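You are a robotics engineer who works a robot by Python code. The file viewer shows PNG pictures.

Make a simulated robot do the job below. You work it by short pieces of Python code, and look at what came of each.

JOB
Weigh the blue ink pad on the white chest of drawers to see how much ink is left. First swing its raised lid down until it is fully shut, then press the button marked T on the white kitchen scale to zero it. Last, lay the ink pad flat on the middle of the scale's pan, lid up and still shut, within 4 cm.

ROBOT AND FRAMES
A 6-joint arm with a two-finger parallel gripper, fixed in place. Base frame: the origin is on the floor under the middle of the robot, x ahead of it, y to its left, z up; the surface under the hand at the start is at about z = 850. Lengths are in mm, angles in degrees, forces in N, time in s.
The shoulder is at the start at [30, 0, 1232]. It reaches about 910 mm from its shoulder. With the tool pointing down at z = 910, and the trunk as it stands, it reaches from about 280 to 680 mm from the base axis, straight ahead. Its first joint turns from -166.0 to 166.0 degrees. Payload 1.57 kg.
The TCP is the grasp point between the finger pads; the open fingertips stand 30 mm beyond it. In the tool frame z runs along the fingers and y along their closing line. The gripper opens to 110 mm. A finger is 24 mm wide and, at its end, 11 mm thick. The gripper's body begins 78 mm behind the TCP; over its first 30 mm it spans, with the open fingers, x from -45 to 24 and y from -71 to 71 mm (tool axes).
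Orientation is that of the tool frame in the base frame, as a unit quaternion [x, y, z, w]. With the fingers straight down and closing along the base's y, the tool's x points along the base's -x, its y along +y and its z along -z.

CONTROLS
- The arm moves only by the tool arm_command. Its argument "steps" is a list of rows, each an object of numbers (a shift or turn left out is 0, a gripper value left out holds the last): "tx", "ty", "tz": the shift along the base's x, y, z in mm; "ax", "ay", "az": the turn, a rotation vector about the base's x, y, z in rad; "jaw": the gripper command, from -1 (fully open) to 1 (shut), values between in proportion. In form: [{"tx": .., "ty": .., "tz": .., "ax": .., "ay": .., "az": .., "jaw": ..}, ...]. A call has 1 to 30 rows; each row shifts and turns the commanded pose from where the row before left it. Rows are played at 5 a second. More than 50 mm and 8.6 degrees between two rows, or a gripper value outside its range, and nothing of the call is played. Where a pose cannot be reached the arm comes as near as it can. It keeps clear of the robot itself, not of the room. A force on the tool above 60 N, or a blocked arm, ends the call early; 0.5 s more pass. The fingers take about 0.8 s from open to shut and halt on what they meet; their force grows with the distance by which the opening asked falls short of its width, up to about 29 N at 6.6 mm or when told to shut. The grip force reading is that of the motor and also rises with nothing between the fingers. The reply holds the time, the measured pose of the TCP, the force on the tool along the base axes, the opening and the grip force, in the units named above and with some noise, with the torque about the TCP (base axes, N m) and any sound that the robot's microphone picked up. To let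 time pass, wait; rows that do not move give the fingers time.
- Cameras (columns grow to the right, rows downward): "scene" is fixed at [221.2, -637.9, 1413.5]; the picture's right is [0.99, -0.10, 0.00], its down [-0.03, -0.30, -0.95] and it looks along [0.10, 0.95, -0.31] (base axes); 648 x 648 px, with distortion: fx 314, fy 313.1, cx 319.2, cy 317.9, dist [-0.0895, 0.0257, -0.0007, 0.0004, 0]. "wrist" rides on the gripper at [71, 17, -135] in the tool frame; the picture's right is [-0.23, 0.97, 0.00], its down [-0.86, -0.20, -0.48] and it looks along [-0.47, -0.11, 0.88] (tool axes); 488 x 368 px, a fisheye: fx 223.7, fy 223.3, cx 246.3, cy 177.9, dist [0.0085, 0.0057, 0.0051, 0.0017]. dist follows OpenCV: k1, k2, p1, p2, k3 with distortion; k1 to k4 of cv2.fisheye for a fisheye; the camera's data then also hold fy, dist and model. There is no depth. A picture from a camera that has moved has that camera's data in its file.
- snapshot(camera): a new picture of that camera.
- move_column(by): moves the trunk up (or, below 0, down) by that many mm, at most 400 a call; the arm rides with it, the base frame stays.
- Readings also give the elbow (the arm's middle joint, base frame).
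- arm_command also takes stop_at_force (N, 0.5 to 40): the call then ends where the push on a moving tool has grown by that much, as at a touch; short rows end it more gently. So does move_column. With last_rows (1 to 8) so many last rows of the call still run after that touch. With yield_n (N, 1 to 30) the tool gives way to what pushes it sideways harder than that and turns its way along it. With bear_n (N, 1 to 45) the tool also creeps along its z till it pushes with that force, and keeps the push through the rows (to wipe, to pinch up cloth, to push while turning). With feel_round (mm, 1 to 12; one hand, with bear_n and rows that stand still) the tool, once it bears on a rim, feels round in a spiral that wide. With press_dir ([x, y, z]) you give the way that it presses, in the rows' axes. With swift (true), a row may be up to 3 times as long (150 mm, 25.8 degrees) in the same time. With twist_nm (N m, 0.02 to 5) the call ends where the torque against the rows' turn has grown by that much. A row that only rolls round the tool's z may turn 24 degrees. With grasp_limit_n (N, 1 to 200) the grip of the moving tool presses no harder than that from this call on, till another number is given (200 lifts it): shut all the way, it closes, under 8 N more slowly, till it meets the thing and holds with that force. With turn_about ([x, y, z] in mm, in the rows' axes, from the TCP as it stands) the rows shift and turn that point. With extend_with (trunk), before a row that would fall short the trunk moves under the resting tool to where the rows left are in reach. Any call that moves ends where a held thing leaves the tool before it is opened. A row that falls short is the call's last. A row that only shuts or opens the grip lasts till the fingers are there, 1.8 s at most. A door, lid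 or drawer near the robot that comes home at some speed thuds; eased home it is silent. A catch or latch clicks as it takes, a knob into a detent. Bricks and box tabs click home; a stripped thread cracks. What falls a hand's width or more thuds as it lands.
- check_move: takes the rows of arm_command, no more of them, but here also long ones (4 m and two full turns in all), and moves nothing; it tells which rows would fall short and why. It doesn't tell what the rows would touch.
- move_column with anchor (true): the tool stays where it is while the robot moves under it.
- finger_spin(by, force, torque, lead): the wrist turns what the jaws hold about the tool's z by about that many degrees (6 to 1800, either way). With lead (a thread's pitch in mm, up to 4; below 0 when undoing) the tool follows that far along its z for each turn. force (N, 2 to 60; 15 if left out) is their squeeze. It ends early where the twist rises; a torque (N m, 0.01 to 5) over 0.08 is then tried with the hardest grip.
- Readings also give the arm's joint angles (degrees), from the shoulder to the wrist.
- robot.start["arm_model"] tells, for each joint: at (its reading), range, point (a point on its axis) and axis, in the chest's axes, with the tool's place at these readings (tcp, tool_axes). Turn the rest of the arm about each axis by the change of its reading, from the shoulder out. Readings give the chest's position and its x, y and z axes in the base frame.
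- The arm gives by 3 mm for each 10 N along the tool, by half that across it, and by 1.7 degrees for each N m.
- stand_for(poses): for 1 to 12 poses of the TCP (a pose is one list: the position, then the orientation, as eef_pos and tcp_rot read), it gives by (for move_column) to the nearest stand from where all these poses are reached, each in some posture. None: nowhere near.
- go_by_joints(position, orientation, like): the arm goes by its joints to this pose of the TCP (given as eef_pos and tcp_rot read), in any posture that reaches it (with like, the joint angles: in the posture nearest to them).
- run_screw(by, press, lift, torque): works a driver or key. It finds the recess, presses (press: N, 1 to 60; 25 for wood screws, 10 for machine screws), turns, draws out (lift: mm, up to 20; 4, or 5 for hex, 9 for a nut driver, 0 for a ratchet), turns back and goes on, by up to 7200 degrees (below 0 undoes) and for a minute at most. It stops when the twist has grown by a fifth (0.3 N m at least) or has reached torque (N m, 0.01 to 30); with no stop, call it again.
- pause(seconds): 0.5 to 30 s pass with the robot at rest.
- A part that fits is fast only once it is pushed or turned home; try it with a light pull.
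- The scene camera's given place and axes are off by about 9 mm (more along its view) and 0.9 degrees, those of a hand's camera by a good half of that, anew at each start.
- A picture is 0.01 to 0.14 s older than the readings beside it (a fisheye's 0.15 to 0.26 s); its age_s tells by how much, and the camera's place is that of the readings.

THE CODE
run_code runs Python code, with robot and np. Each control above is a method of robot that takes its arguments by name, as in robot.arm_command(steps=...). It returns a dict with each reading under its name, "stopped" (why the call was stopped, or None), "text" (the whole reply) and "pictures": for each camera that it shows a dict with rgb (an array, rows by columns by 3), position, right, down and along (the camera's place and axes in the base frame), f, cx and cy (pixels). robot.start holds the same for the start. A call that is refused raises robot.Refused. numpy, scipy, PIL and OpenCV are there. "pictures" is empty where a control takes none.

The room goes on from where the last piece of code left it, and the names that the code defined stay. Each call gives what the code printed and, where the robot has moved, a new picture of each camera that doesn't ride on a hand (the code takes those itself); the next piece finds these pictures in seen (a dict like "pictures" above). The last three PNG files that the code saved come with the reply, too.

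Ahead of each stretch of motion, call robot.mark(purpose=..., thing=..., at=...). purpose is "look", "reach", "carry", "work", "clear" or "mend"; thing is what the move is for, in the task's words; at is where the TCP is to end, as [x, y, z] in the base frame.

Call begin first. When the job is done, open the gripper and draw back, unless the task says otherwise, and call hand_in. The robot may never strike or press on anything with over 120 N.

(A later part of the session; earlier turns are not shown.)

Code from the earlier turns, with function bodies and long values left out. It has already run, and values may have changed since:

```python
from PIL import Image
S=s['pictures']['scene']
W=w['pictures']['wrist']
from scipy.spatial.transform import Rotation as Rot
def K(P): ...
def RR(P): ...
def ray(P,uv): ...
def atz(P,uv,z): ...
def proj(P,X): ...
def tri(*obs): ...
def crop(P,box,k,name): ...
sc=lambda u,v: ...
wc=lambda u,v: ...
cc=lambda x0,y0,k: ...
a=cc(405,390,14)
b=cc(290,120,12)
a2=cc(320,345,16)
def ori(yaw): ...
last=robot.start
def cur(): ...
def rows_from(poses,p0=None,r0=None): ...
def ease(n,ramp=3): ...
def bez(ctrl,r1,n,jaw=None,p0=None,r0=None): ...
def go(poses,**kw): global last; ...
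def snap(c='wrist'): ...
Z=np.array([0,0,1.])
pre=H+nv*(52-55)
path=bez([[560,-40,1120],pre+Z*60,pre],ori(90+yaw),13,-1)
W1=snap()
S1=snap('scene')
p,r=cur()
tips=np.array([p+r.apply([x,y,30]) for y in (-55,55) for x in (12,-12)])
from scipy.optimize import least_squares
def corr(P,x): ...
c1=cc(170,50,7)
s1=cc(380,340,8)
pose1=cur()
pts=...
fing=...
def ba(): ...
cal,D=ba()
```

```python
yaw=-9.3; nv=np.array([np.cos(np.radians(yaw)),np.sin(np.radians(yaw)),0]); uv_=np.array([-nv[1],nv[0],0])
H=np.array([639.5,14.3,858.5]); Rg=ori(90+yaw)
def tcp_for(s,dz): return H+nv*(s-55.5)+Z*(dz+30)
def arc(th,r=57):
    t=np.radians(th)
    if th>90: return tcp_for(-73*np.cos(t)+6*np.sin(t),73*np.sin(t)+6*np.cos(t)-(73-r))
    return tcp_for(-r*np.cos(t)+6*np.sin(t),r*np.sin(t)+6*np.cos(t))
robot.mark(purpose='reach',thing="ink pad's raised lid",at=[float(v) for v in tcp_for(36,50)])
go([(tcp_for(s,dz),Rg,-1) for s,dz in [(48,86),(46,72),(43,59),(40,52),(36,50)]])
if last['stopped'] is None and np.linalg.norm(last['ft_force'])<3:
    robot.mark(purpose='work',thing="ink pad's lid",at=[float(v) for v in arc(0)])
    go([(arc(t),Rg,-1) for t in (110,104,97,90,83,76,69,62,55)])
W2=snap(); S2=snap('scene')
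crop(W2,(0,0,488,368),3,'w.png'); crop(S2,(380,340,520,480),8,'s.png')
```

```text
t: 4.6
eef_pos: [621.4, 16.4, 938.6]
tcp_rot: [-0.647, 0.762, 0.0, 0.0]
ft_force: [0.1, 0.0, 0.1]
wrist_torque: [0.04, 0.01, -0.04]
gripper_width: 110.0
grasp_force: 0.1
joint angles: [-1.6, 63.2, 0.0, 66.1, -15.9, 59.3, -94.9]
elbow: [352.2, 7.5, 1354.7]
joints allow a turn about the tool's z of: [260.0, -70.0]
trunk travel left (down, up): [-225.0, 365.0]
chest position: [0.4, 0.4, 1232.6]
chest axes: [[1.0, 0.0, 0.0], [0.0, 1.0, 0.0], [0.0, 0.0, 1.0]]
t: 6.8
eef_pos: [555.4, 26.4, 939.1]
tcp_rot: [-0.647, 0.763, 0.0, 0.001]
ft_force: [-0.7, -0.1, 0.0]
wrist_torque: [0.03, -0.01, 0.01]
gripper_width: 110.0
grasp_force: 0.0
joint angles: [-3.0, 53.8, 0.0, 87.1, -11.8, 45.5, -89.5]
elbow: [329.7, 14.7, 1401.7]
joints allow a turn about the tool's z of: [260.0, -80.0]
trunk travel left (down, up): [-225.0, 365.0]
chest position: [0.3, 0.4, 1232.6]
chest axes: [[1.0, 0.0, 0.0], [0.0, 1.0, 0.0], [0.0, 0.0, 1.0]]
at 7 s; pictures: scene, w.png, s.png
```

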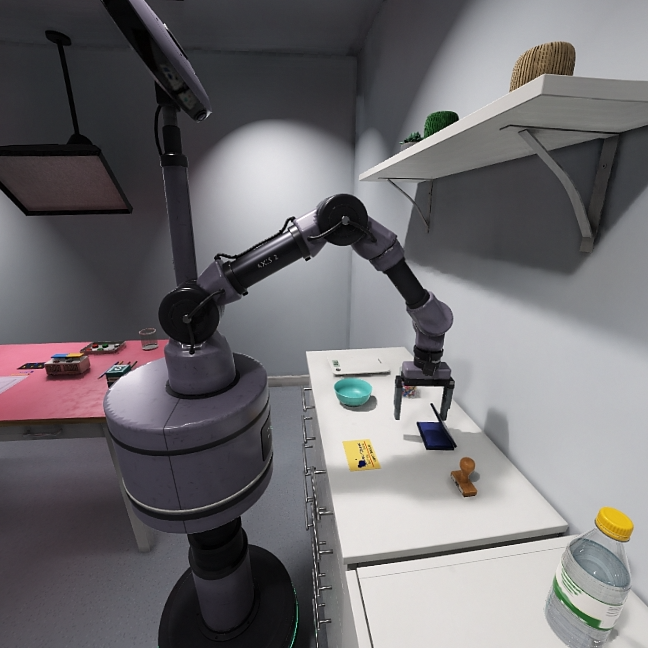

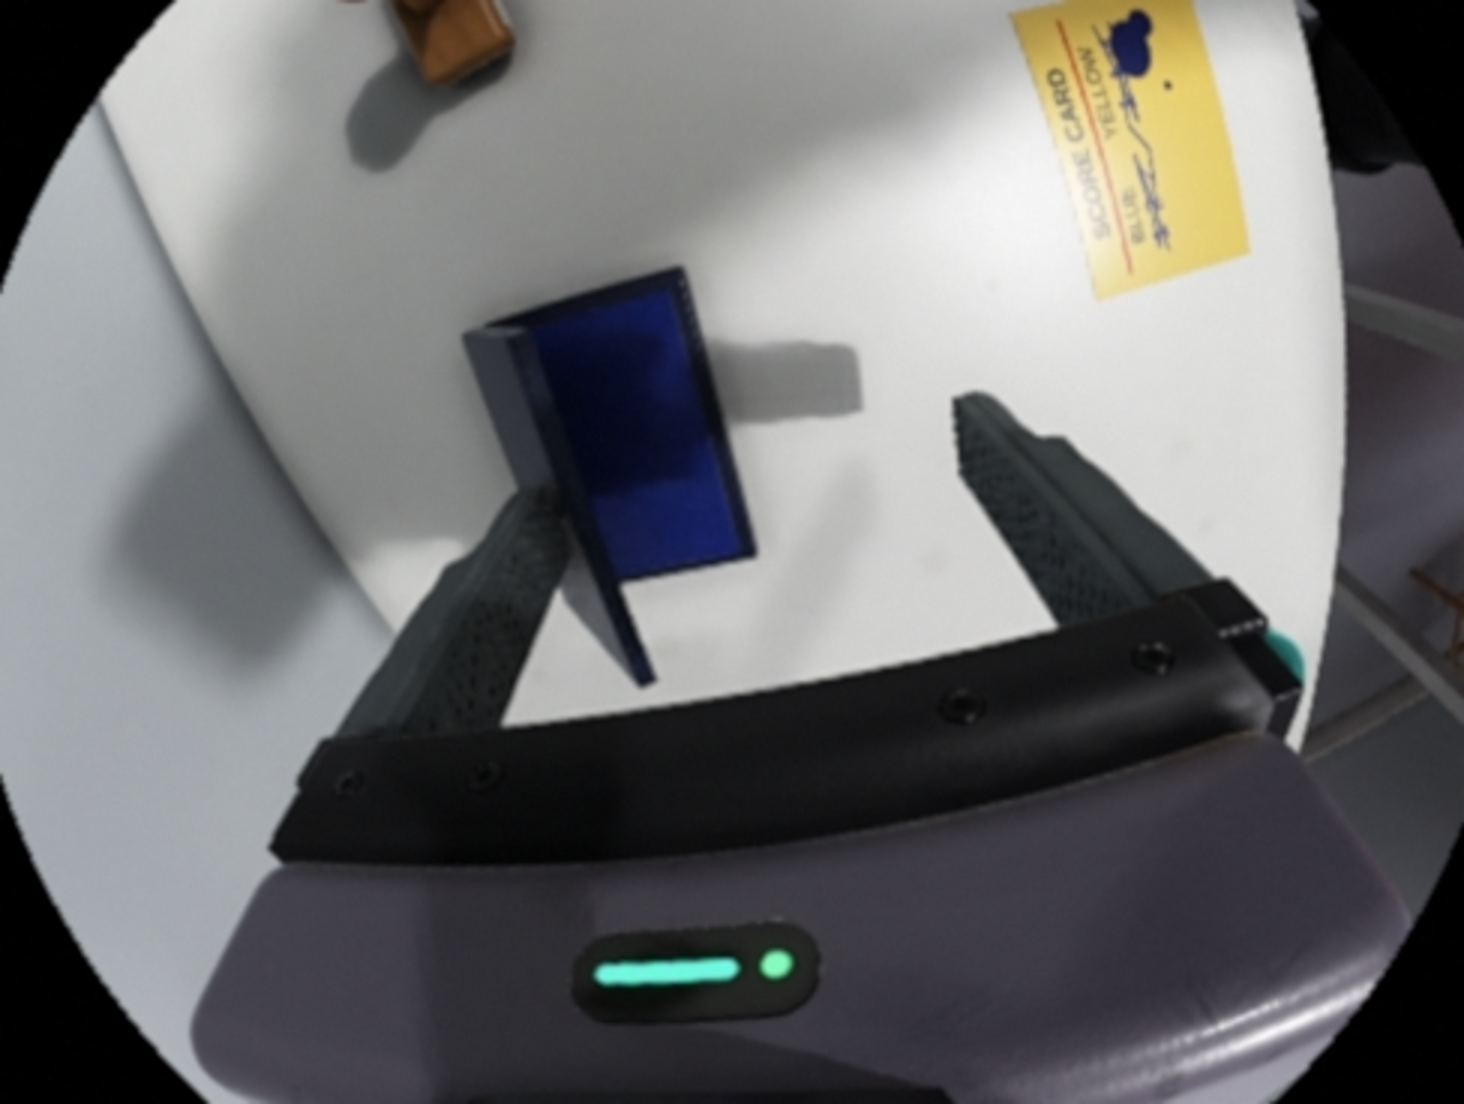

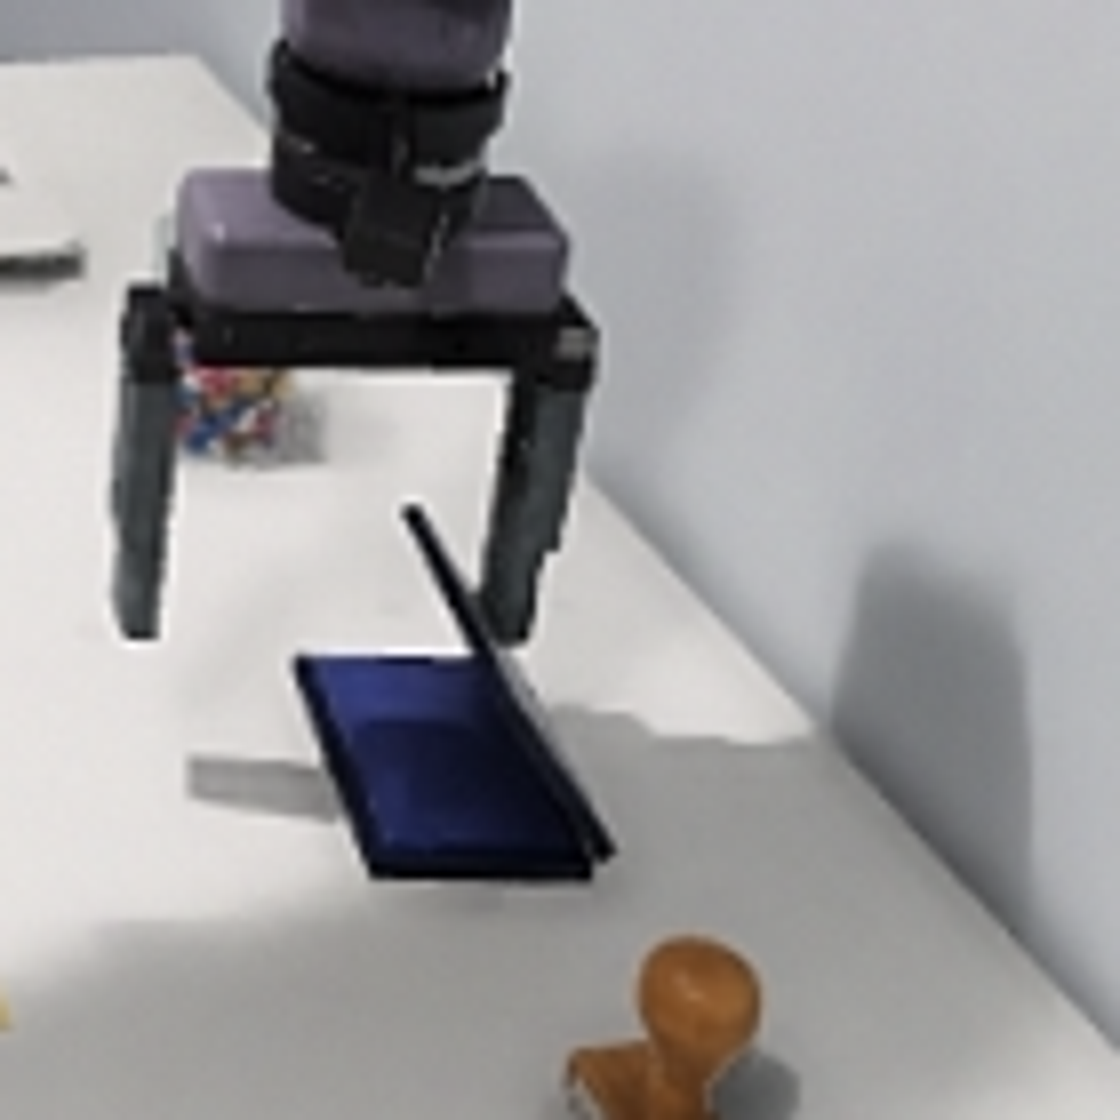

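```python
ps=[(arc(t),Rg,-1) for t in (48,41,34,27,20,14,9,6,3)]
e=ps[-1][0]
ps+=[(e-Z*k*1.5,Rg,-1) for k in range(1,8)]
go(ps,stop_at_force=6)
W3=snap(); S3=snap('scene')
crop(W3,(0,0,488,368),3,'w.png'); crop(S3,(380,340,520,480),8,'s.png')
```

```text
t: 10.7
eef_pos: [531.1, 33.5, 893.5]
tcp_rot: [-0.647, 0.762, -0.001, 0.0]
ft_force: [-0.7, 0.3, 1.6]
wrist_torque: [0.02, -0.09, 0.02]
gripper_width: 110.0
grasp_force: 0.0
joint angles: [-3.9, 56.6, 0.0, 92.5, -9.2, 35.7, -85.9]
elbow: [338.7, 20.2, 1386.7]
joints allow a turn about the tool's z of: [260.0, -80.0]
trunk travel left (down, up): [-225.0, 365.0]
chest position: [0.2, 0.4, 1232.6]
chest axes: [[1.0, 0.0, 0.0001], [0.0, 1.0, 0.0], [-0.0001, 0.0, 1.0]]
heard: thud
stopped in row 15: the force on the tool changed by as much as was asked; the commanded pose now lies on the row's line, as far along as the tool got
at 11 s; pictures: scene, w.png, s.png
```

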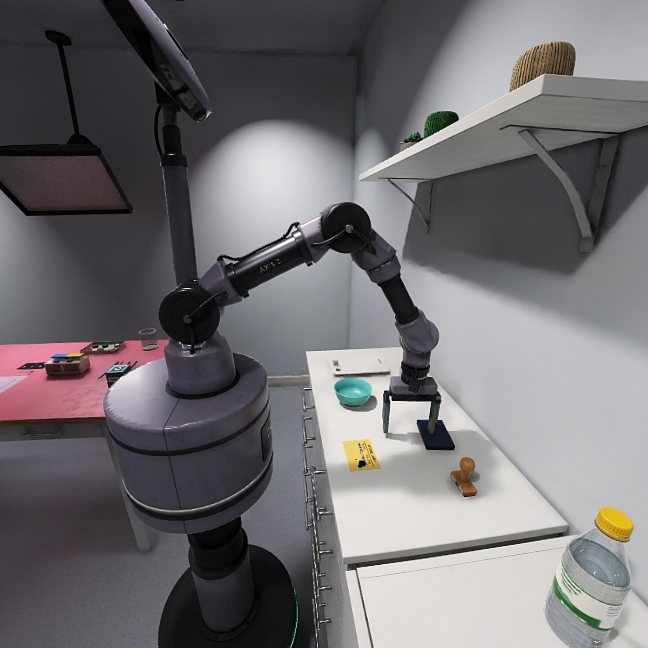

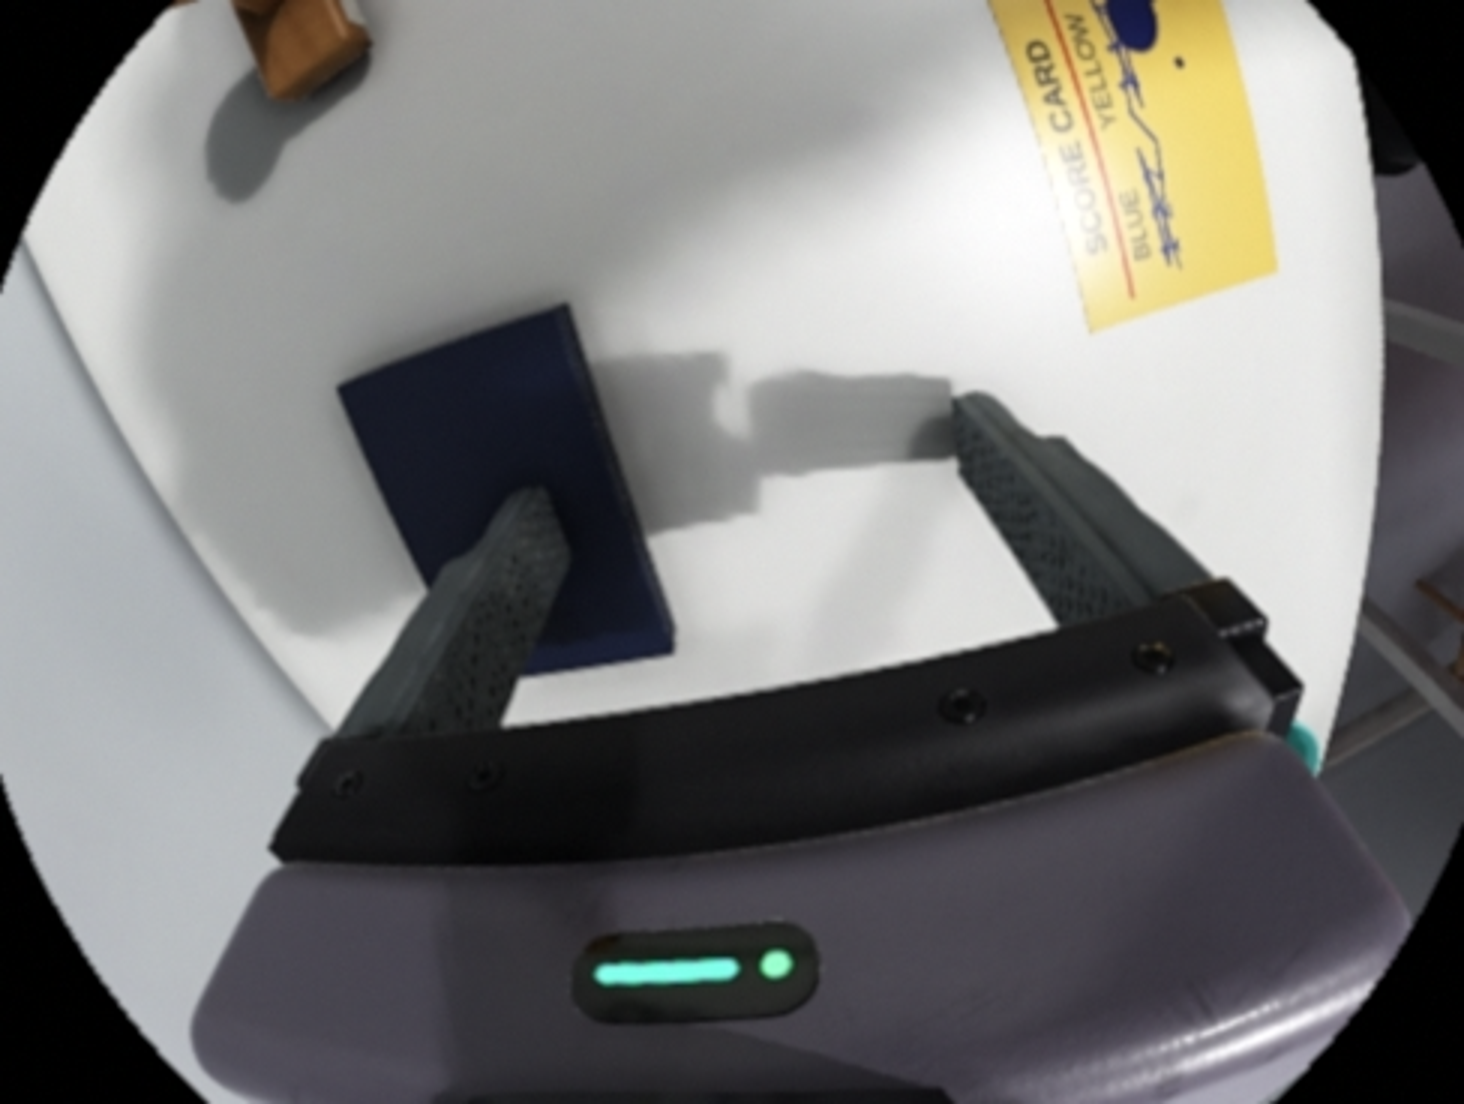

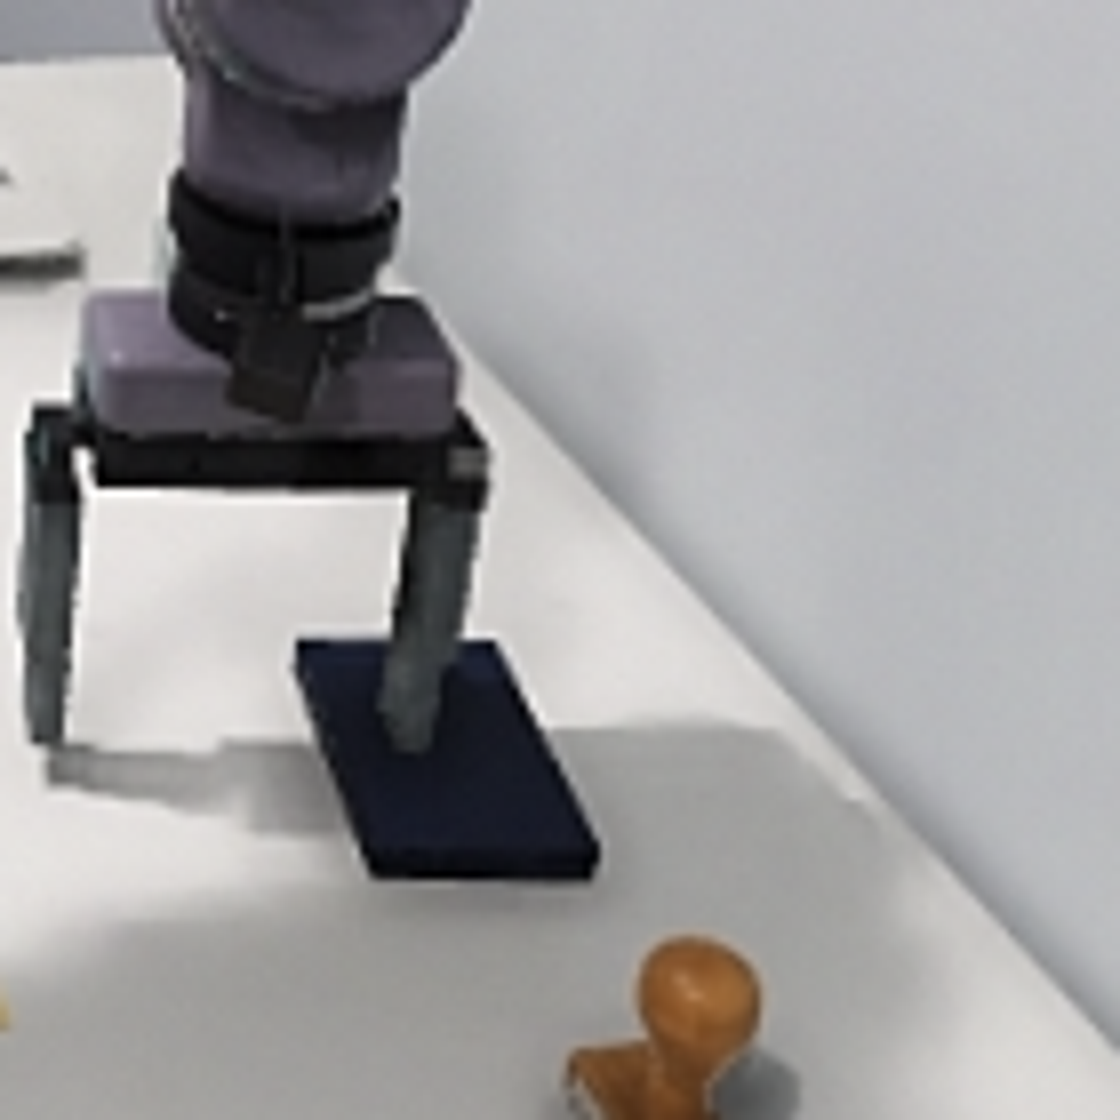

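```python
for uv in [(337,387),(556,309),(673,653)]: print(atz(corr(W3,cal),wc(*uv),863.5))
for uv in [(569,302),(676,636)]: print('bottom',atz(corr(W3,cal),wc(*uv),850.4))
for uv in [(296,641),(496,641),(602,849),(373,851)]: print(atz(corr(S3,cal),s1(*uv),863.5))
for uv in [(372,880),(592,880)]: print('bottom',atz(corr(S3,cal),s1(*uv),850.4))
im=W3['rgb'][90:235,100:245].astype(float); im=(np.clip(im/110,0,1)**.6*255).astype(np.uint8)
Image.fromarray(im).resize((1015,1015),Image.BICUBIC).save('w.png')
im=S3['rgb'][410:460,410:465].astype(float); im=(np.clip(im/110,0,1)**.6*255).astype(np.uint8)
Image.fromarray(im).resize((990,900),Image.BICUBIC).save('s.png')
p,r=cur()
path=bez([p+Z*130,[440,250,1030],[400,402,960]],Rg,15,1)
path=[(q,r_,(-1 if i<2 else min(1,-1+(i-1)*.3))) for i,(q,r_,j) in enumerate(path)]
for q,_,j in path: print(q,j)
print(robot.check_move(steps=rows_from(path))['text'])
```

```text
[629.2 -38.2 863.5]
[558.1 -27.1 863.5]
[576.   82.6 863.5]
bottom [558.2 -26.8 850.4]
bottom [577.5  85.4 850.4]
[573.9  78.6 863.5]
[645.   68.3 863.5]
[628.  -39.5 863.5]
[555.4 -29.6 863.5]
bottom [557.4 -28.  850.4]
bottom [627.3 -38.5 850.4]
[531.   33.8 902. ] -1
[529.4  37.5 922.3] -1
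[523.4  52.1 950.9] -0.7
[513.   77.8 974.4] -0.4
[500.7 108.6 989.6] -0.10000000000000009
[487.9 141.6 998.7] 0.19999999999999996
[ 475.   175.5 1003.2] 0.5
[ 462.3  209.7 1004.2] 0.7999999999999998
[ 449.9  244.  1002.3] 1
[438.  278.3 997.8] 1
[426.7 312.3 990.8] 1
[416.  346.  981.5] 1
[407.2 375.9 971. ] 1
[402.  394.4 963.4] 1
[400. 402. 960.] 1
every row is in reach
at 11 s; pictures: scene, w.png, s.png
```

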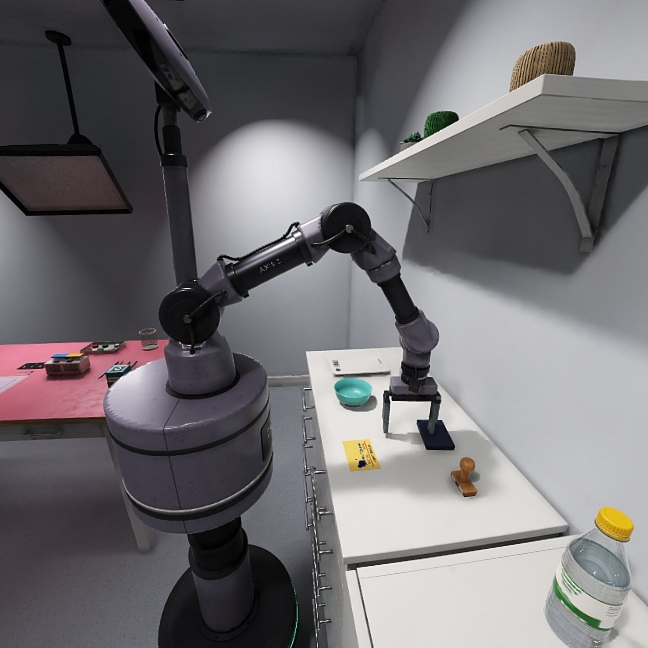

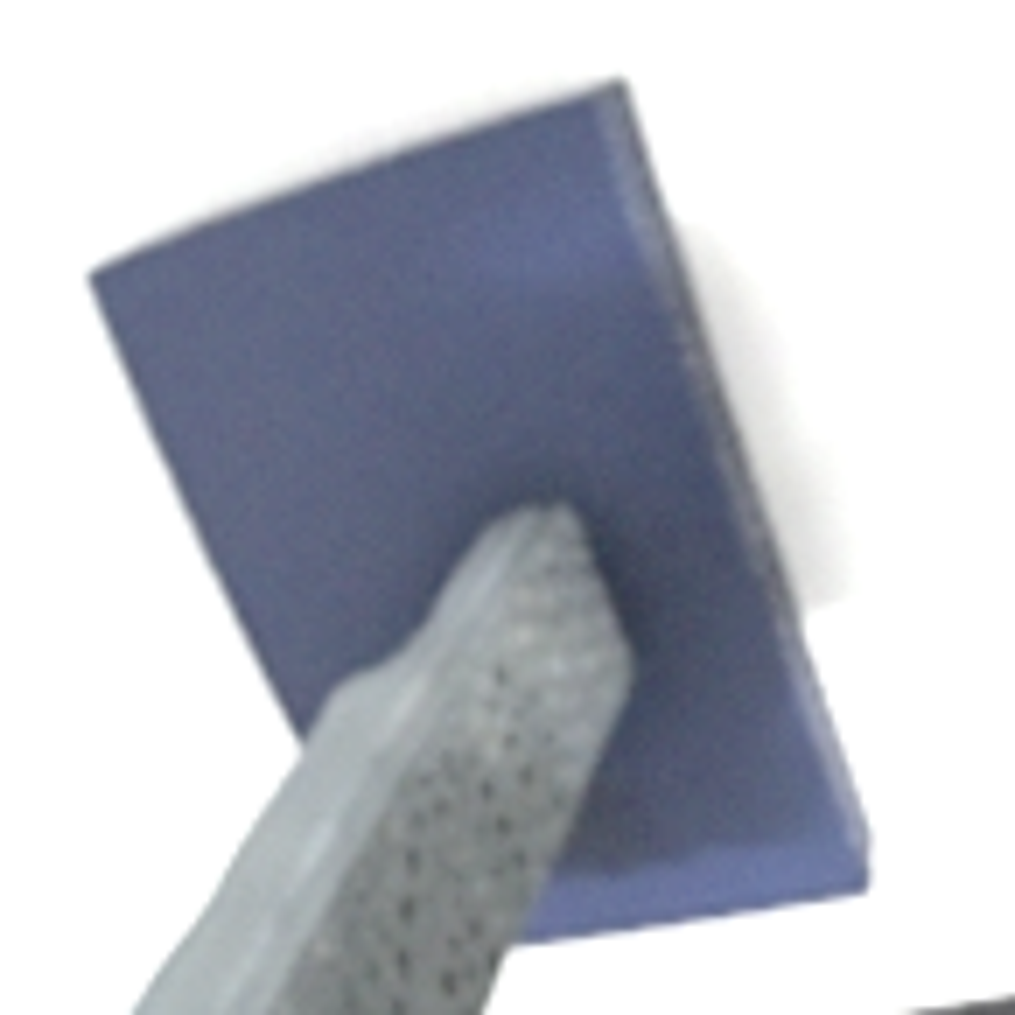

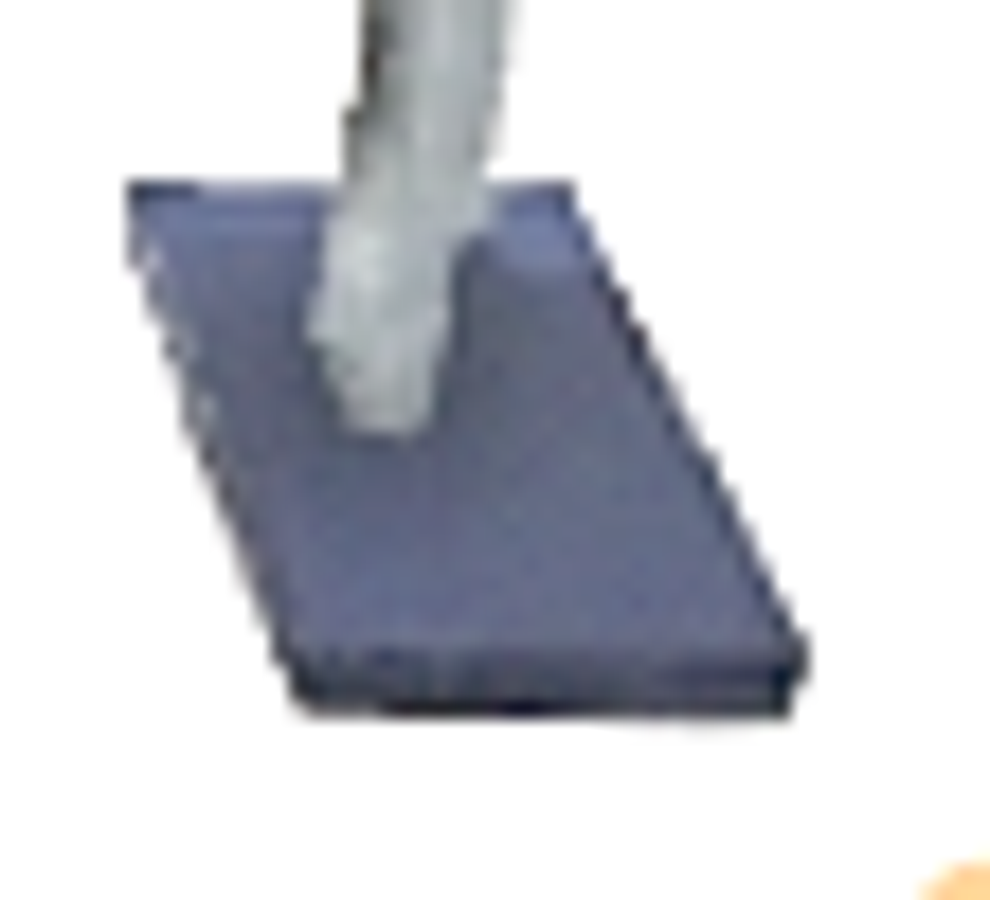

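```python
robot.mark(purpose='reach',thing="button marked T on the kitchen scale",at=[400.,409.,899.])
go(path)
W4=snap(); S4=snap('scene'); pose4=cur()
crop(W4,(0,0,488,368),3,'w.png'); crop(S4,(310,320,470,460),7,'s.png')
```

```text
t: 14.0
eef_pos: [398.6, 402.2, 959.1]
tcp_rot: [-0.65, 0.76, 0.001, -0.002]
ft_force: [-0.8, 0.5, 0.0]
wrist_torque: [-0.01, 0.0, -0.01]
gripper_width: 0.0
grasp_force: 20.1
joint angles: [-47.4, 54.1, 0.0, 81.5, -13.4, 51.9, -47.5]
elbow: [233.5, 221.2, 1402.7]
joints allow a turn about the tool's z of: [220.0, -120.0]
trunk travel left (down, up): [-225.0, 365.0]
chest position: [0.3, 0.4, 1232.6]
chest axes: [[1.0, 0.0, 0.0], [0.0, 1.0, 0.0], [0.0, 0.0, 1.0]]
at 14 s; pictures: scene, w.png, s.png
```

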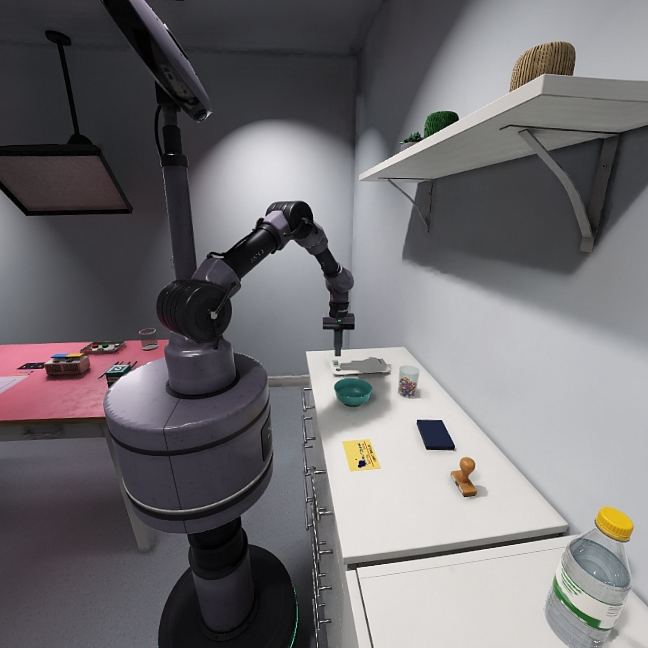

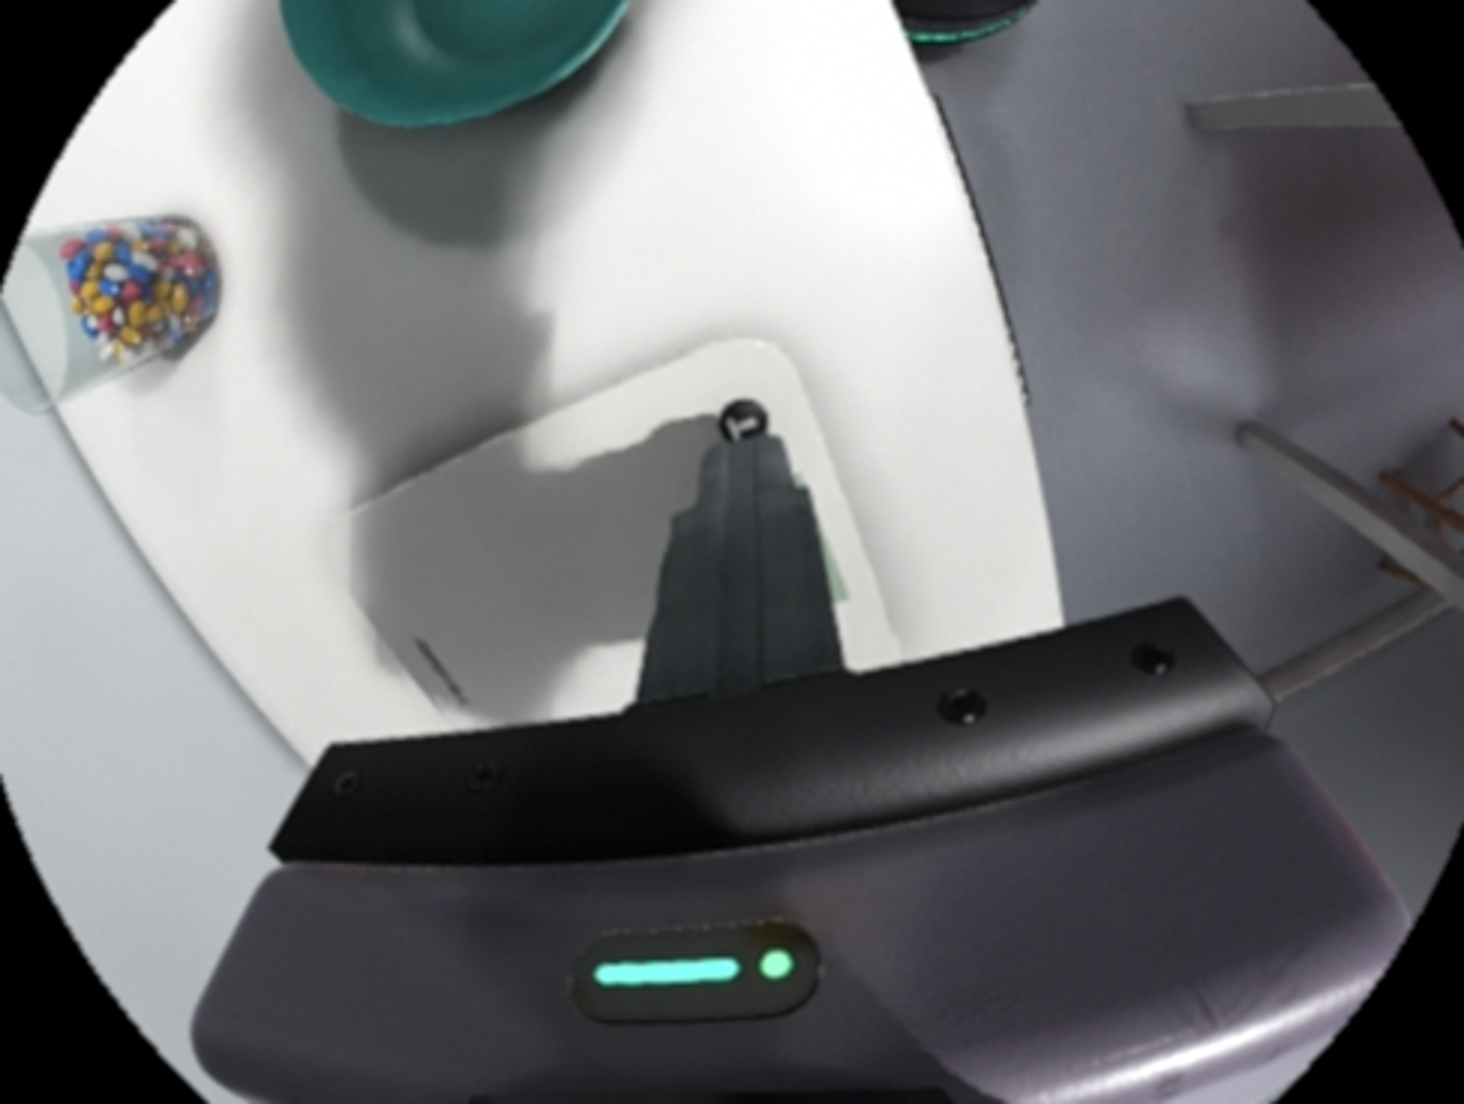

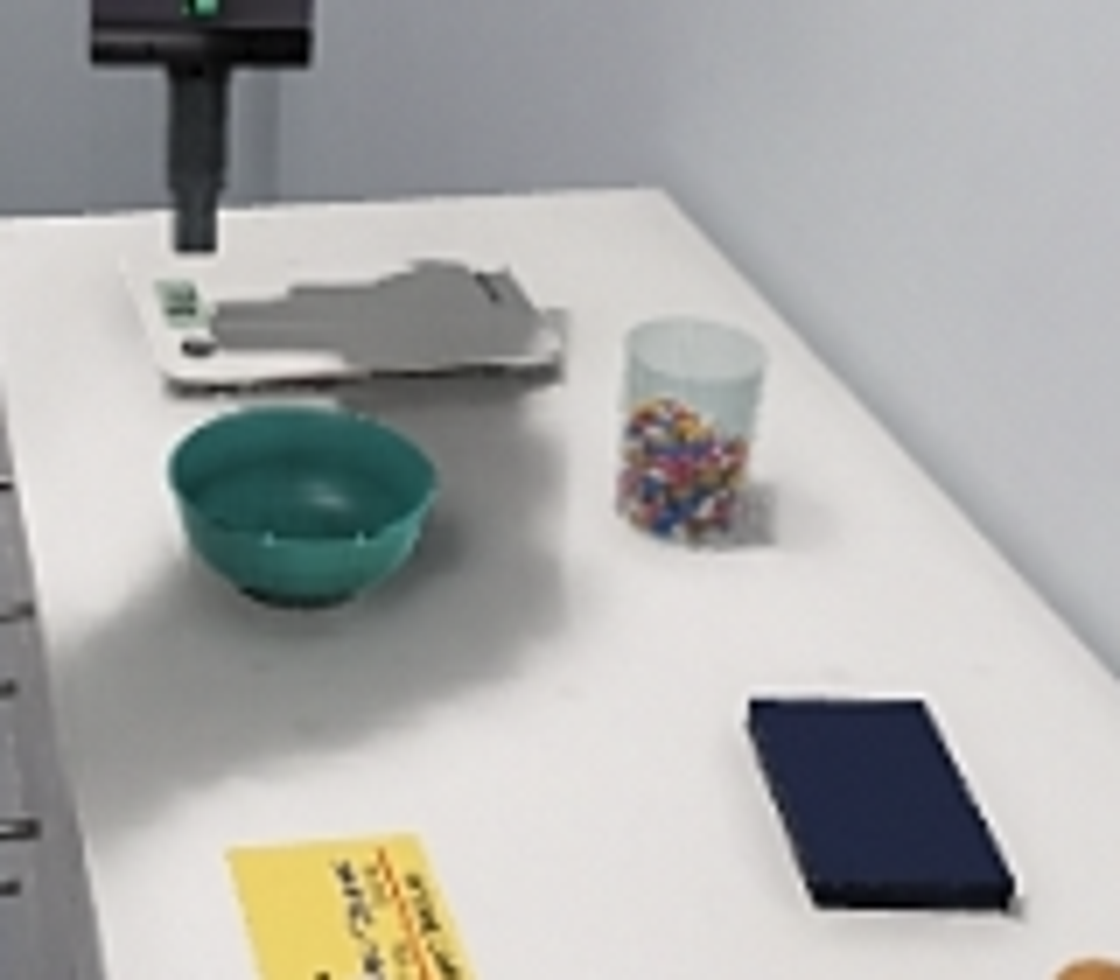

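```python
s4=cc(310,320,7)
pts['btn'].append((W4,wc(743,421)))
pts['logo']=[(S,a2(955,255)),(W,wc(1417,346)),(W4,wc(441,672))]
pts['disp_fl']=[(S,a2(192,243)),(W4,wc(849,599))]
pts['c_fl']+=[(W2,wc(1251,252)),(W3,wc(1279,271))]; pts['c_fr']+=[(W2,wc(1098,301)),(W3,wc(1091,335))]; pts['c_nr']+=[(W2,wc(1009,14))]
fing+=[(W4,wc(745,441),pose4,(12,0)),(S4,s4(196,252),pose4,(12,0))]
cal,D=ba()
zb=D['btn'][2]; Q=corr(W4,cal)
for n,uv in [('btn l',(719,423)),('btn r',(768,419)),('near edge',(700,349)),('near edge',(380,500)),('front',(800,385)),('front',(895,640)),('back',(352,595)),('back',(440,710)),('disp n',(800,473)),('disp f',(849,599)),('logo',(441,672))]: print(n,atz(Q,wc(*uv),zb-2))
crop(W4,(215,105,295,185),12,'w.png')
```

```text
[ -1.37   0.81   9.03  -0.03   0.48   0.44  -2.33   0.46   1.47  -0.16
  -0.36   0.09  56.03 852.  ] 0.6541751707228738 [-0.3  -0.17  0.13  1.05 -0.65  0.23 -0.05  2.14  0.2   0.2   0.09  0.02
 -0.03  0.51  0.12 -1.21 -0.42  0.94]
c_nl [351.1 -72.2 852. ]
c_fl [351.2  32.2 852.2]
c_fr [424.2  32.9 852.1]
c_nr [425.5 -71.9 851.8]
fnb [558.  -28.4 853.7]
fft [576.2  78.2 858.8]
bnb [628.5 -40.  853.7]
bft [646.2  67.4 858.5]
ln [659.3 -45.4 926. ]
lf [671.8  60.8 930.3]
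btn [402.7 404.3 871.9]
knob [ 586.9 -151.1  914.6]
tfl [ 299.6 -269.5  851.8]
logo [578.  460.6 871.2]
disp_fl [391.8 490.9 869.8]
btn l [411.1 402.4 869.9]
btn r [394.7 407.5 869.9]
near edge [406.6 375.3 869.9]
near edge [550.8 375.9 869.9]
front [379.9 400.  869.9]
front [379.7 519.1 869.9]
back [595.9 408.6 869.9]
back [596.  481.6 869.9]
disp n [391.5 431.2 869.9]
disp f [391.8 490.8 869.9]
logo [579.1 461.2 869.9]
at 14 s; pictures: w.png
```

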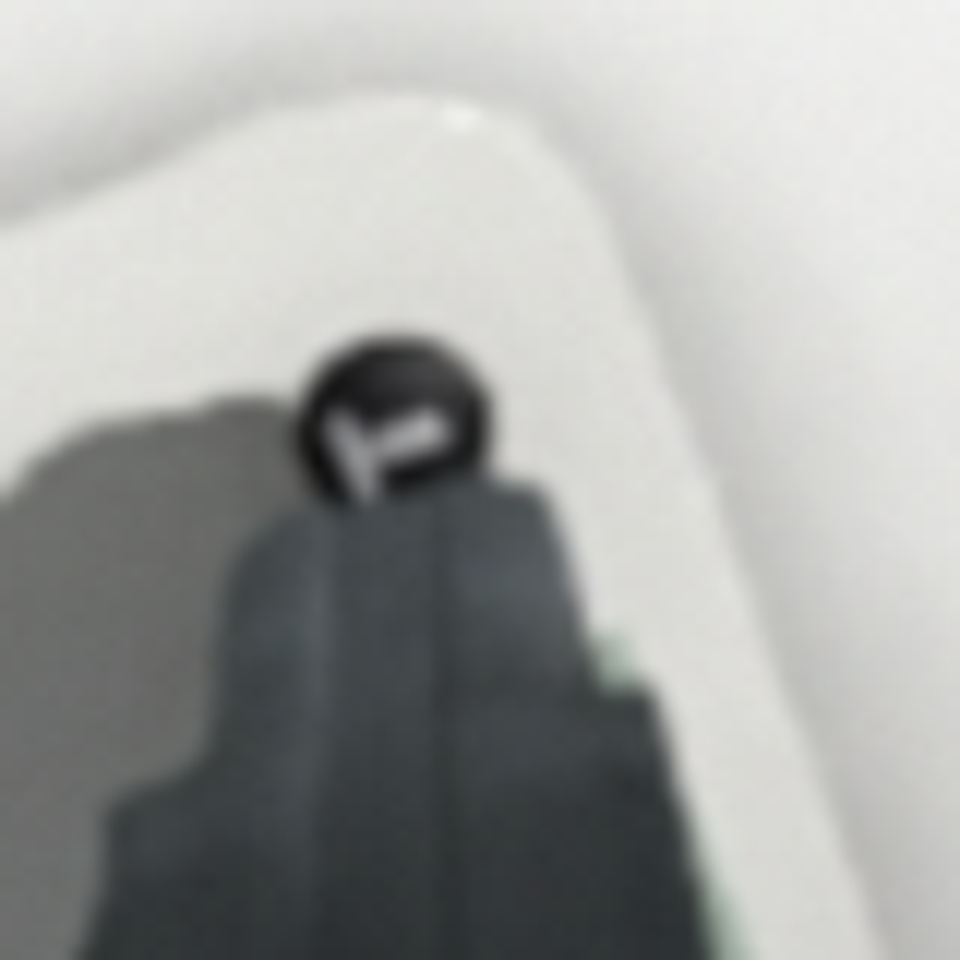

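```python
Sb=np.mean([snap('scene')['rgb'].astype(float) for _ in range(4)],axis=0)
B=np.array([402.7,405,0.])
go(bez([B+Z*935,B+Z*912],Rg,4,1))
robot.mark(purpose='work',thing="button marked T on the kitchen scale",at=[402.7,405.,899.])
p,r=cur()
rows=rows_from([(B+Z*z,Rg,1) for z in [908,905]+list(np.arange(903.5,890,-1.5))])+[dict(tz=4),dict(tz=8)]
last=robot.arm_command(steps=rows,stop_at_force=7,last_rows=2); print(last['text'])
W5=snap(); S5=snap('scene')
crop(W5,(0,0,488,368),3,'w.png'); crop(S5,(320,335,400,385),14,'s.png')
```

```text
t: 15.2
eef_pos: [403.2, 404.7, 912.8]
tcp_rot: [-0.646, 0.763, -0.003, 0.0]
ft_force: [-0.2, 0.7, -0.7]
wrist_torque: [0.03, 0.01, 0.03]
gripper_width: 0.0
grasp_force: 20.4
joint angles: [-47.4, 60.0, 0.0, 79.1, -12.7, 47.6, -45.3]
elbow: [243.5, 231.2, 1371.3]
joints allow a turn about the tool's z of: [210.0, -120.0]
trunk travel left (down, up): [-225.0, 365.0]
chest position: [0.3, 0.4, 1232.6]
chest axes: [[1.0, 0.0, 0.0], [0.0, 1.0, 0.0], [0.0, 0.0, 1.0]]
t: 18.5
eef_pos: [402.6, 404.3, 908.8]
tcp_rot: [-0.646, 0.764, 0.006, 0.001]
ft_force: [-0.4, -0.4, -0.5]
wrist_torque: [0.02, -0.03, -0.01]
gripper_width: 0.0
grasp_force: 20.2
joint angles: [-47.1, 60.4, 0.0, 79.2, -11.4, 46.8, -46.2]
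elbow: [244.6, 230.6, 1372.8]
joints allow a turn about the tool's z of: [220.0, -120.0]
a touch in row 10; it went on from row 12
trunk travel left (down, up): [-225.0, 365.0]
chest position: [0.4, 0.5, 1232.6]
chest axes: [[1.0, 0.0, -0.0001], [0.0, 1.0, -0.0001], [0.0001, 0.0001, 1.0]]
heard: click
at 18 s; pictures: scene, w.png, s.png
```

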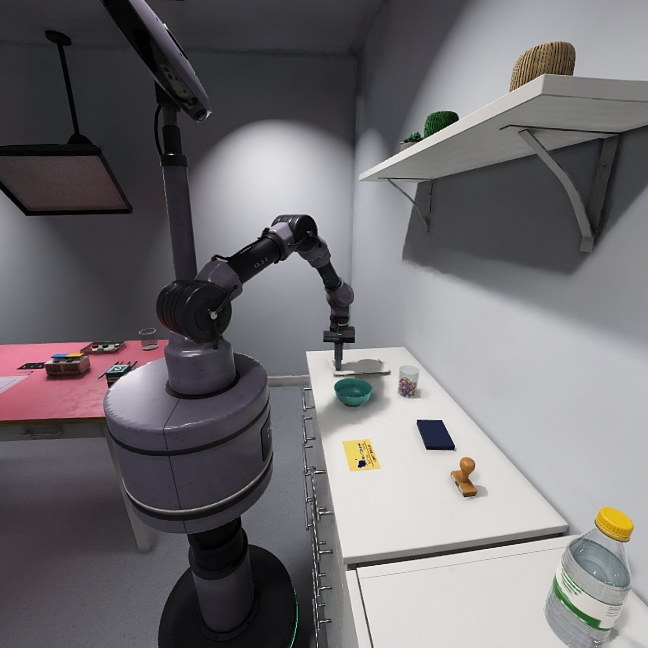

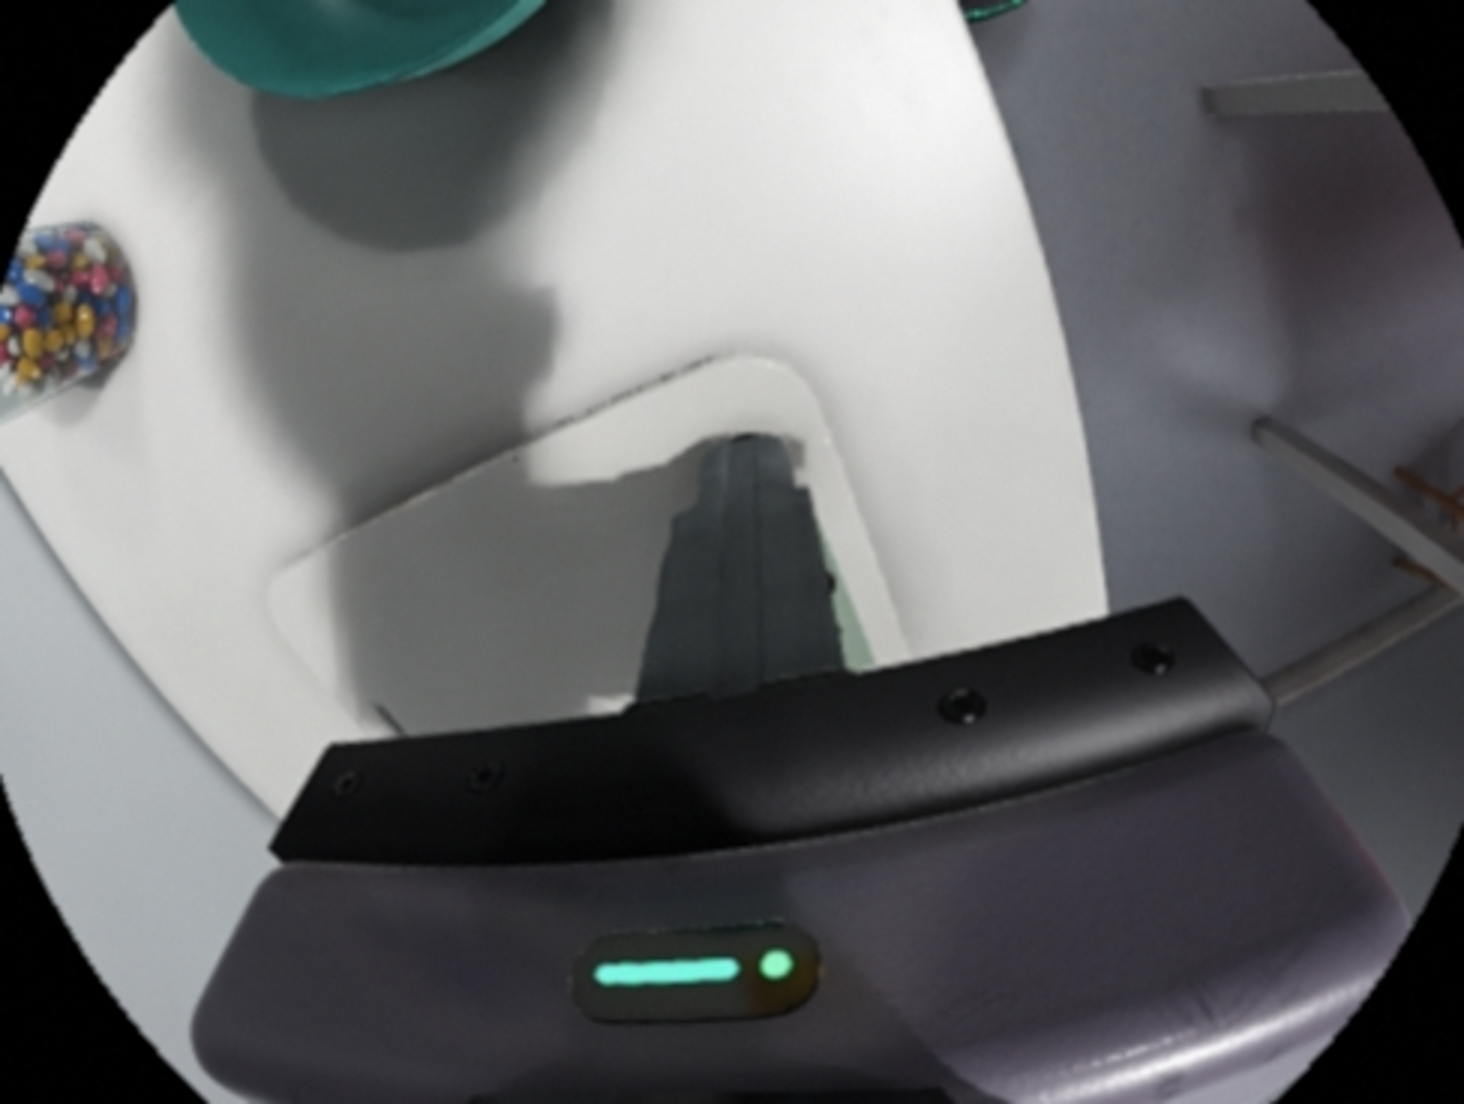

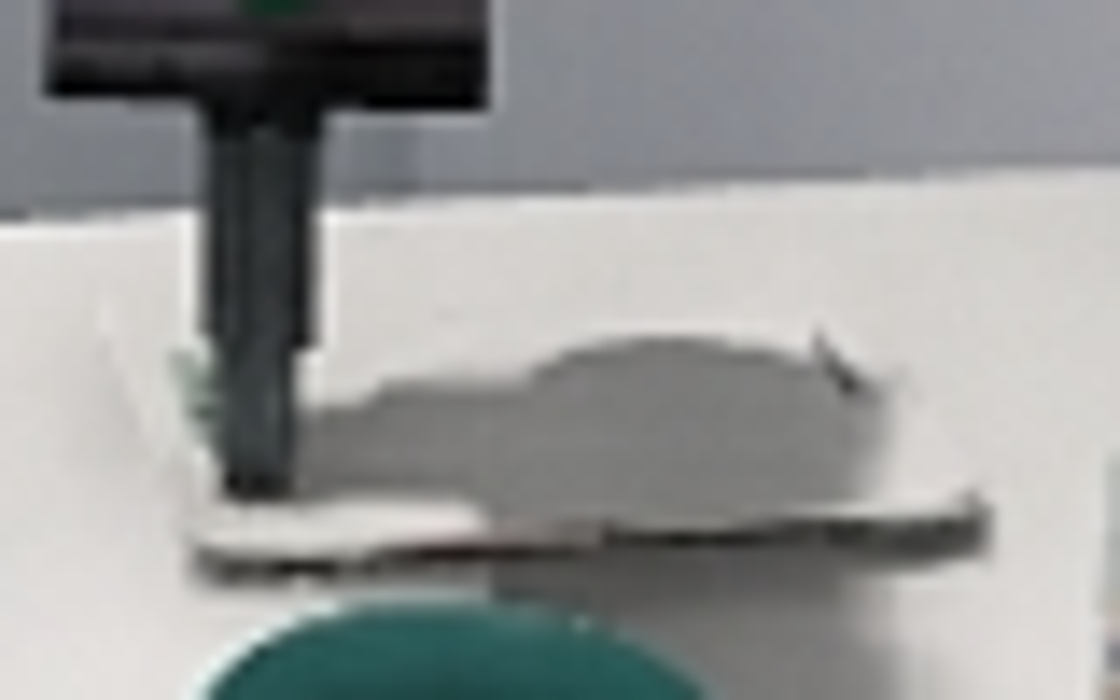

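```python
PC=np.array([602,21.5,0.]); G=PC-uv_*10
p,r=cur()
path=bez([p+Z*160,[450,200,1040],[520,60,1030],G+Z*1010,G+Z*935],Rg,18,-0.75)
cup=np.array([592,213])
for q,_,j in path: print(q, round(min(np.linalg.norm((q+nv*s)[:2]-cup) for s in np.linspace(-66,66,9))-38-12), round(q[2]-30-960))
robot.mark(purpose='reach',thing="blue ink pad",at=[float(G[0]),float(G[1]),882.])
go(path[:4])
W6=snap(); S6=snap('scene')
crop(W6,(0,0,488,368),3,'w.png'); crop(S6,(320,335,400,385),14,'s.png')
```

```text
[402.7 404.1 917.2] 169 -73
[403.3 401.3 937.3] 166 -53
[406.3 389.6 967. ] 155 -23
[412.6 366.3 993.2] 133 3
[ 421.4  336.4 1010.7] 104 21
[ 431.9  303.9 1021.6] 74 32
[ 443.5  270.6 1027.9] 46 38
[ 456.3  237.3 1031. ] 22 41
[ 470.1  204.2 1031.6] 10 42
[ 485.1  171.7 1030.3] 17 40
[ 501.3  139.9 1027.2] 38 37
[ 518.8  109.  1022.1] 65 32
[ 537.9   79.6 1014.7] 90 25
[ 558.4   52.4 1003.8] 114 14
[579.6  29.1 986.8] 133 -3
[595.3  15.2 962.7] 145 -27
[600.   11.9 943.3] 147 -47
[600.4  11.6 935. ] 148 -55
t: 19.8
eef_pos: [412.6, 369.0, 994.4]
tcp_rot: [-0.647, 0.762, 0.004, 0.003]
ft_force: [0.5, 0.7, 0.2]
wrist_torque: [-0.01, -0.04, 0.01]
gripper_width: 95.8
grasp_force: 0.0
joint angles: [-43.8, 47.8, 0.0, 87.0, -13.3, 52.3, -51.1]
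elbow: [230.0, 193.3, 1435.0]
joints allow a turn about the tool's z of: [220.0, -120.0]
trunk travel left (down, up): [-225.0, 365.0]
chest position: [0.3, 0.8, 1232.6]
chest axes: [[1.0, 0.0, 0.0], [0.0, 1.0, -0.0003], [0.0, 0.0003, 1.0]]
at 20 s; pictures: scene, w.png, s.png
```

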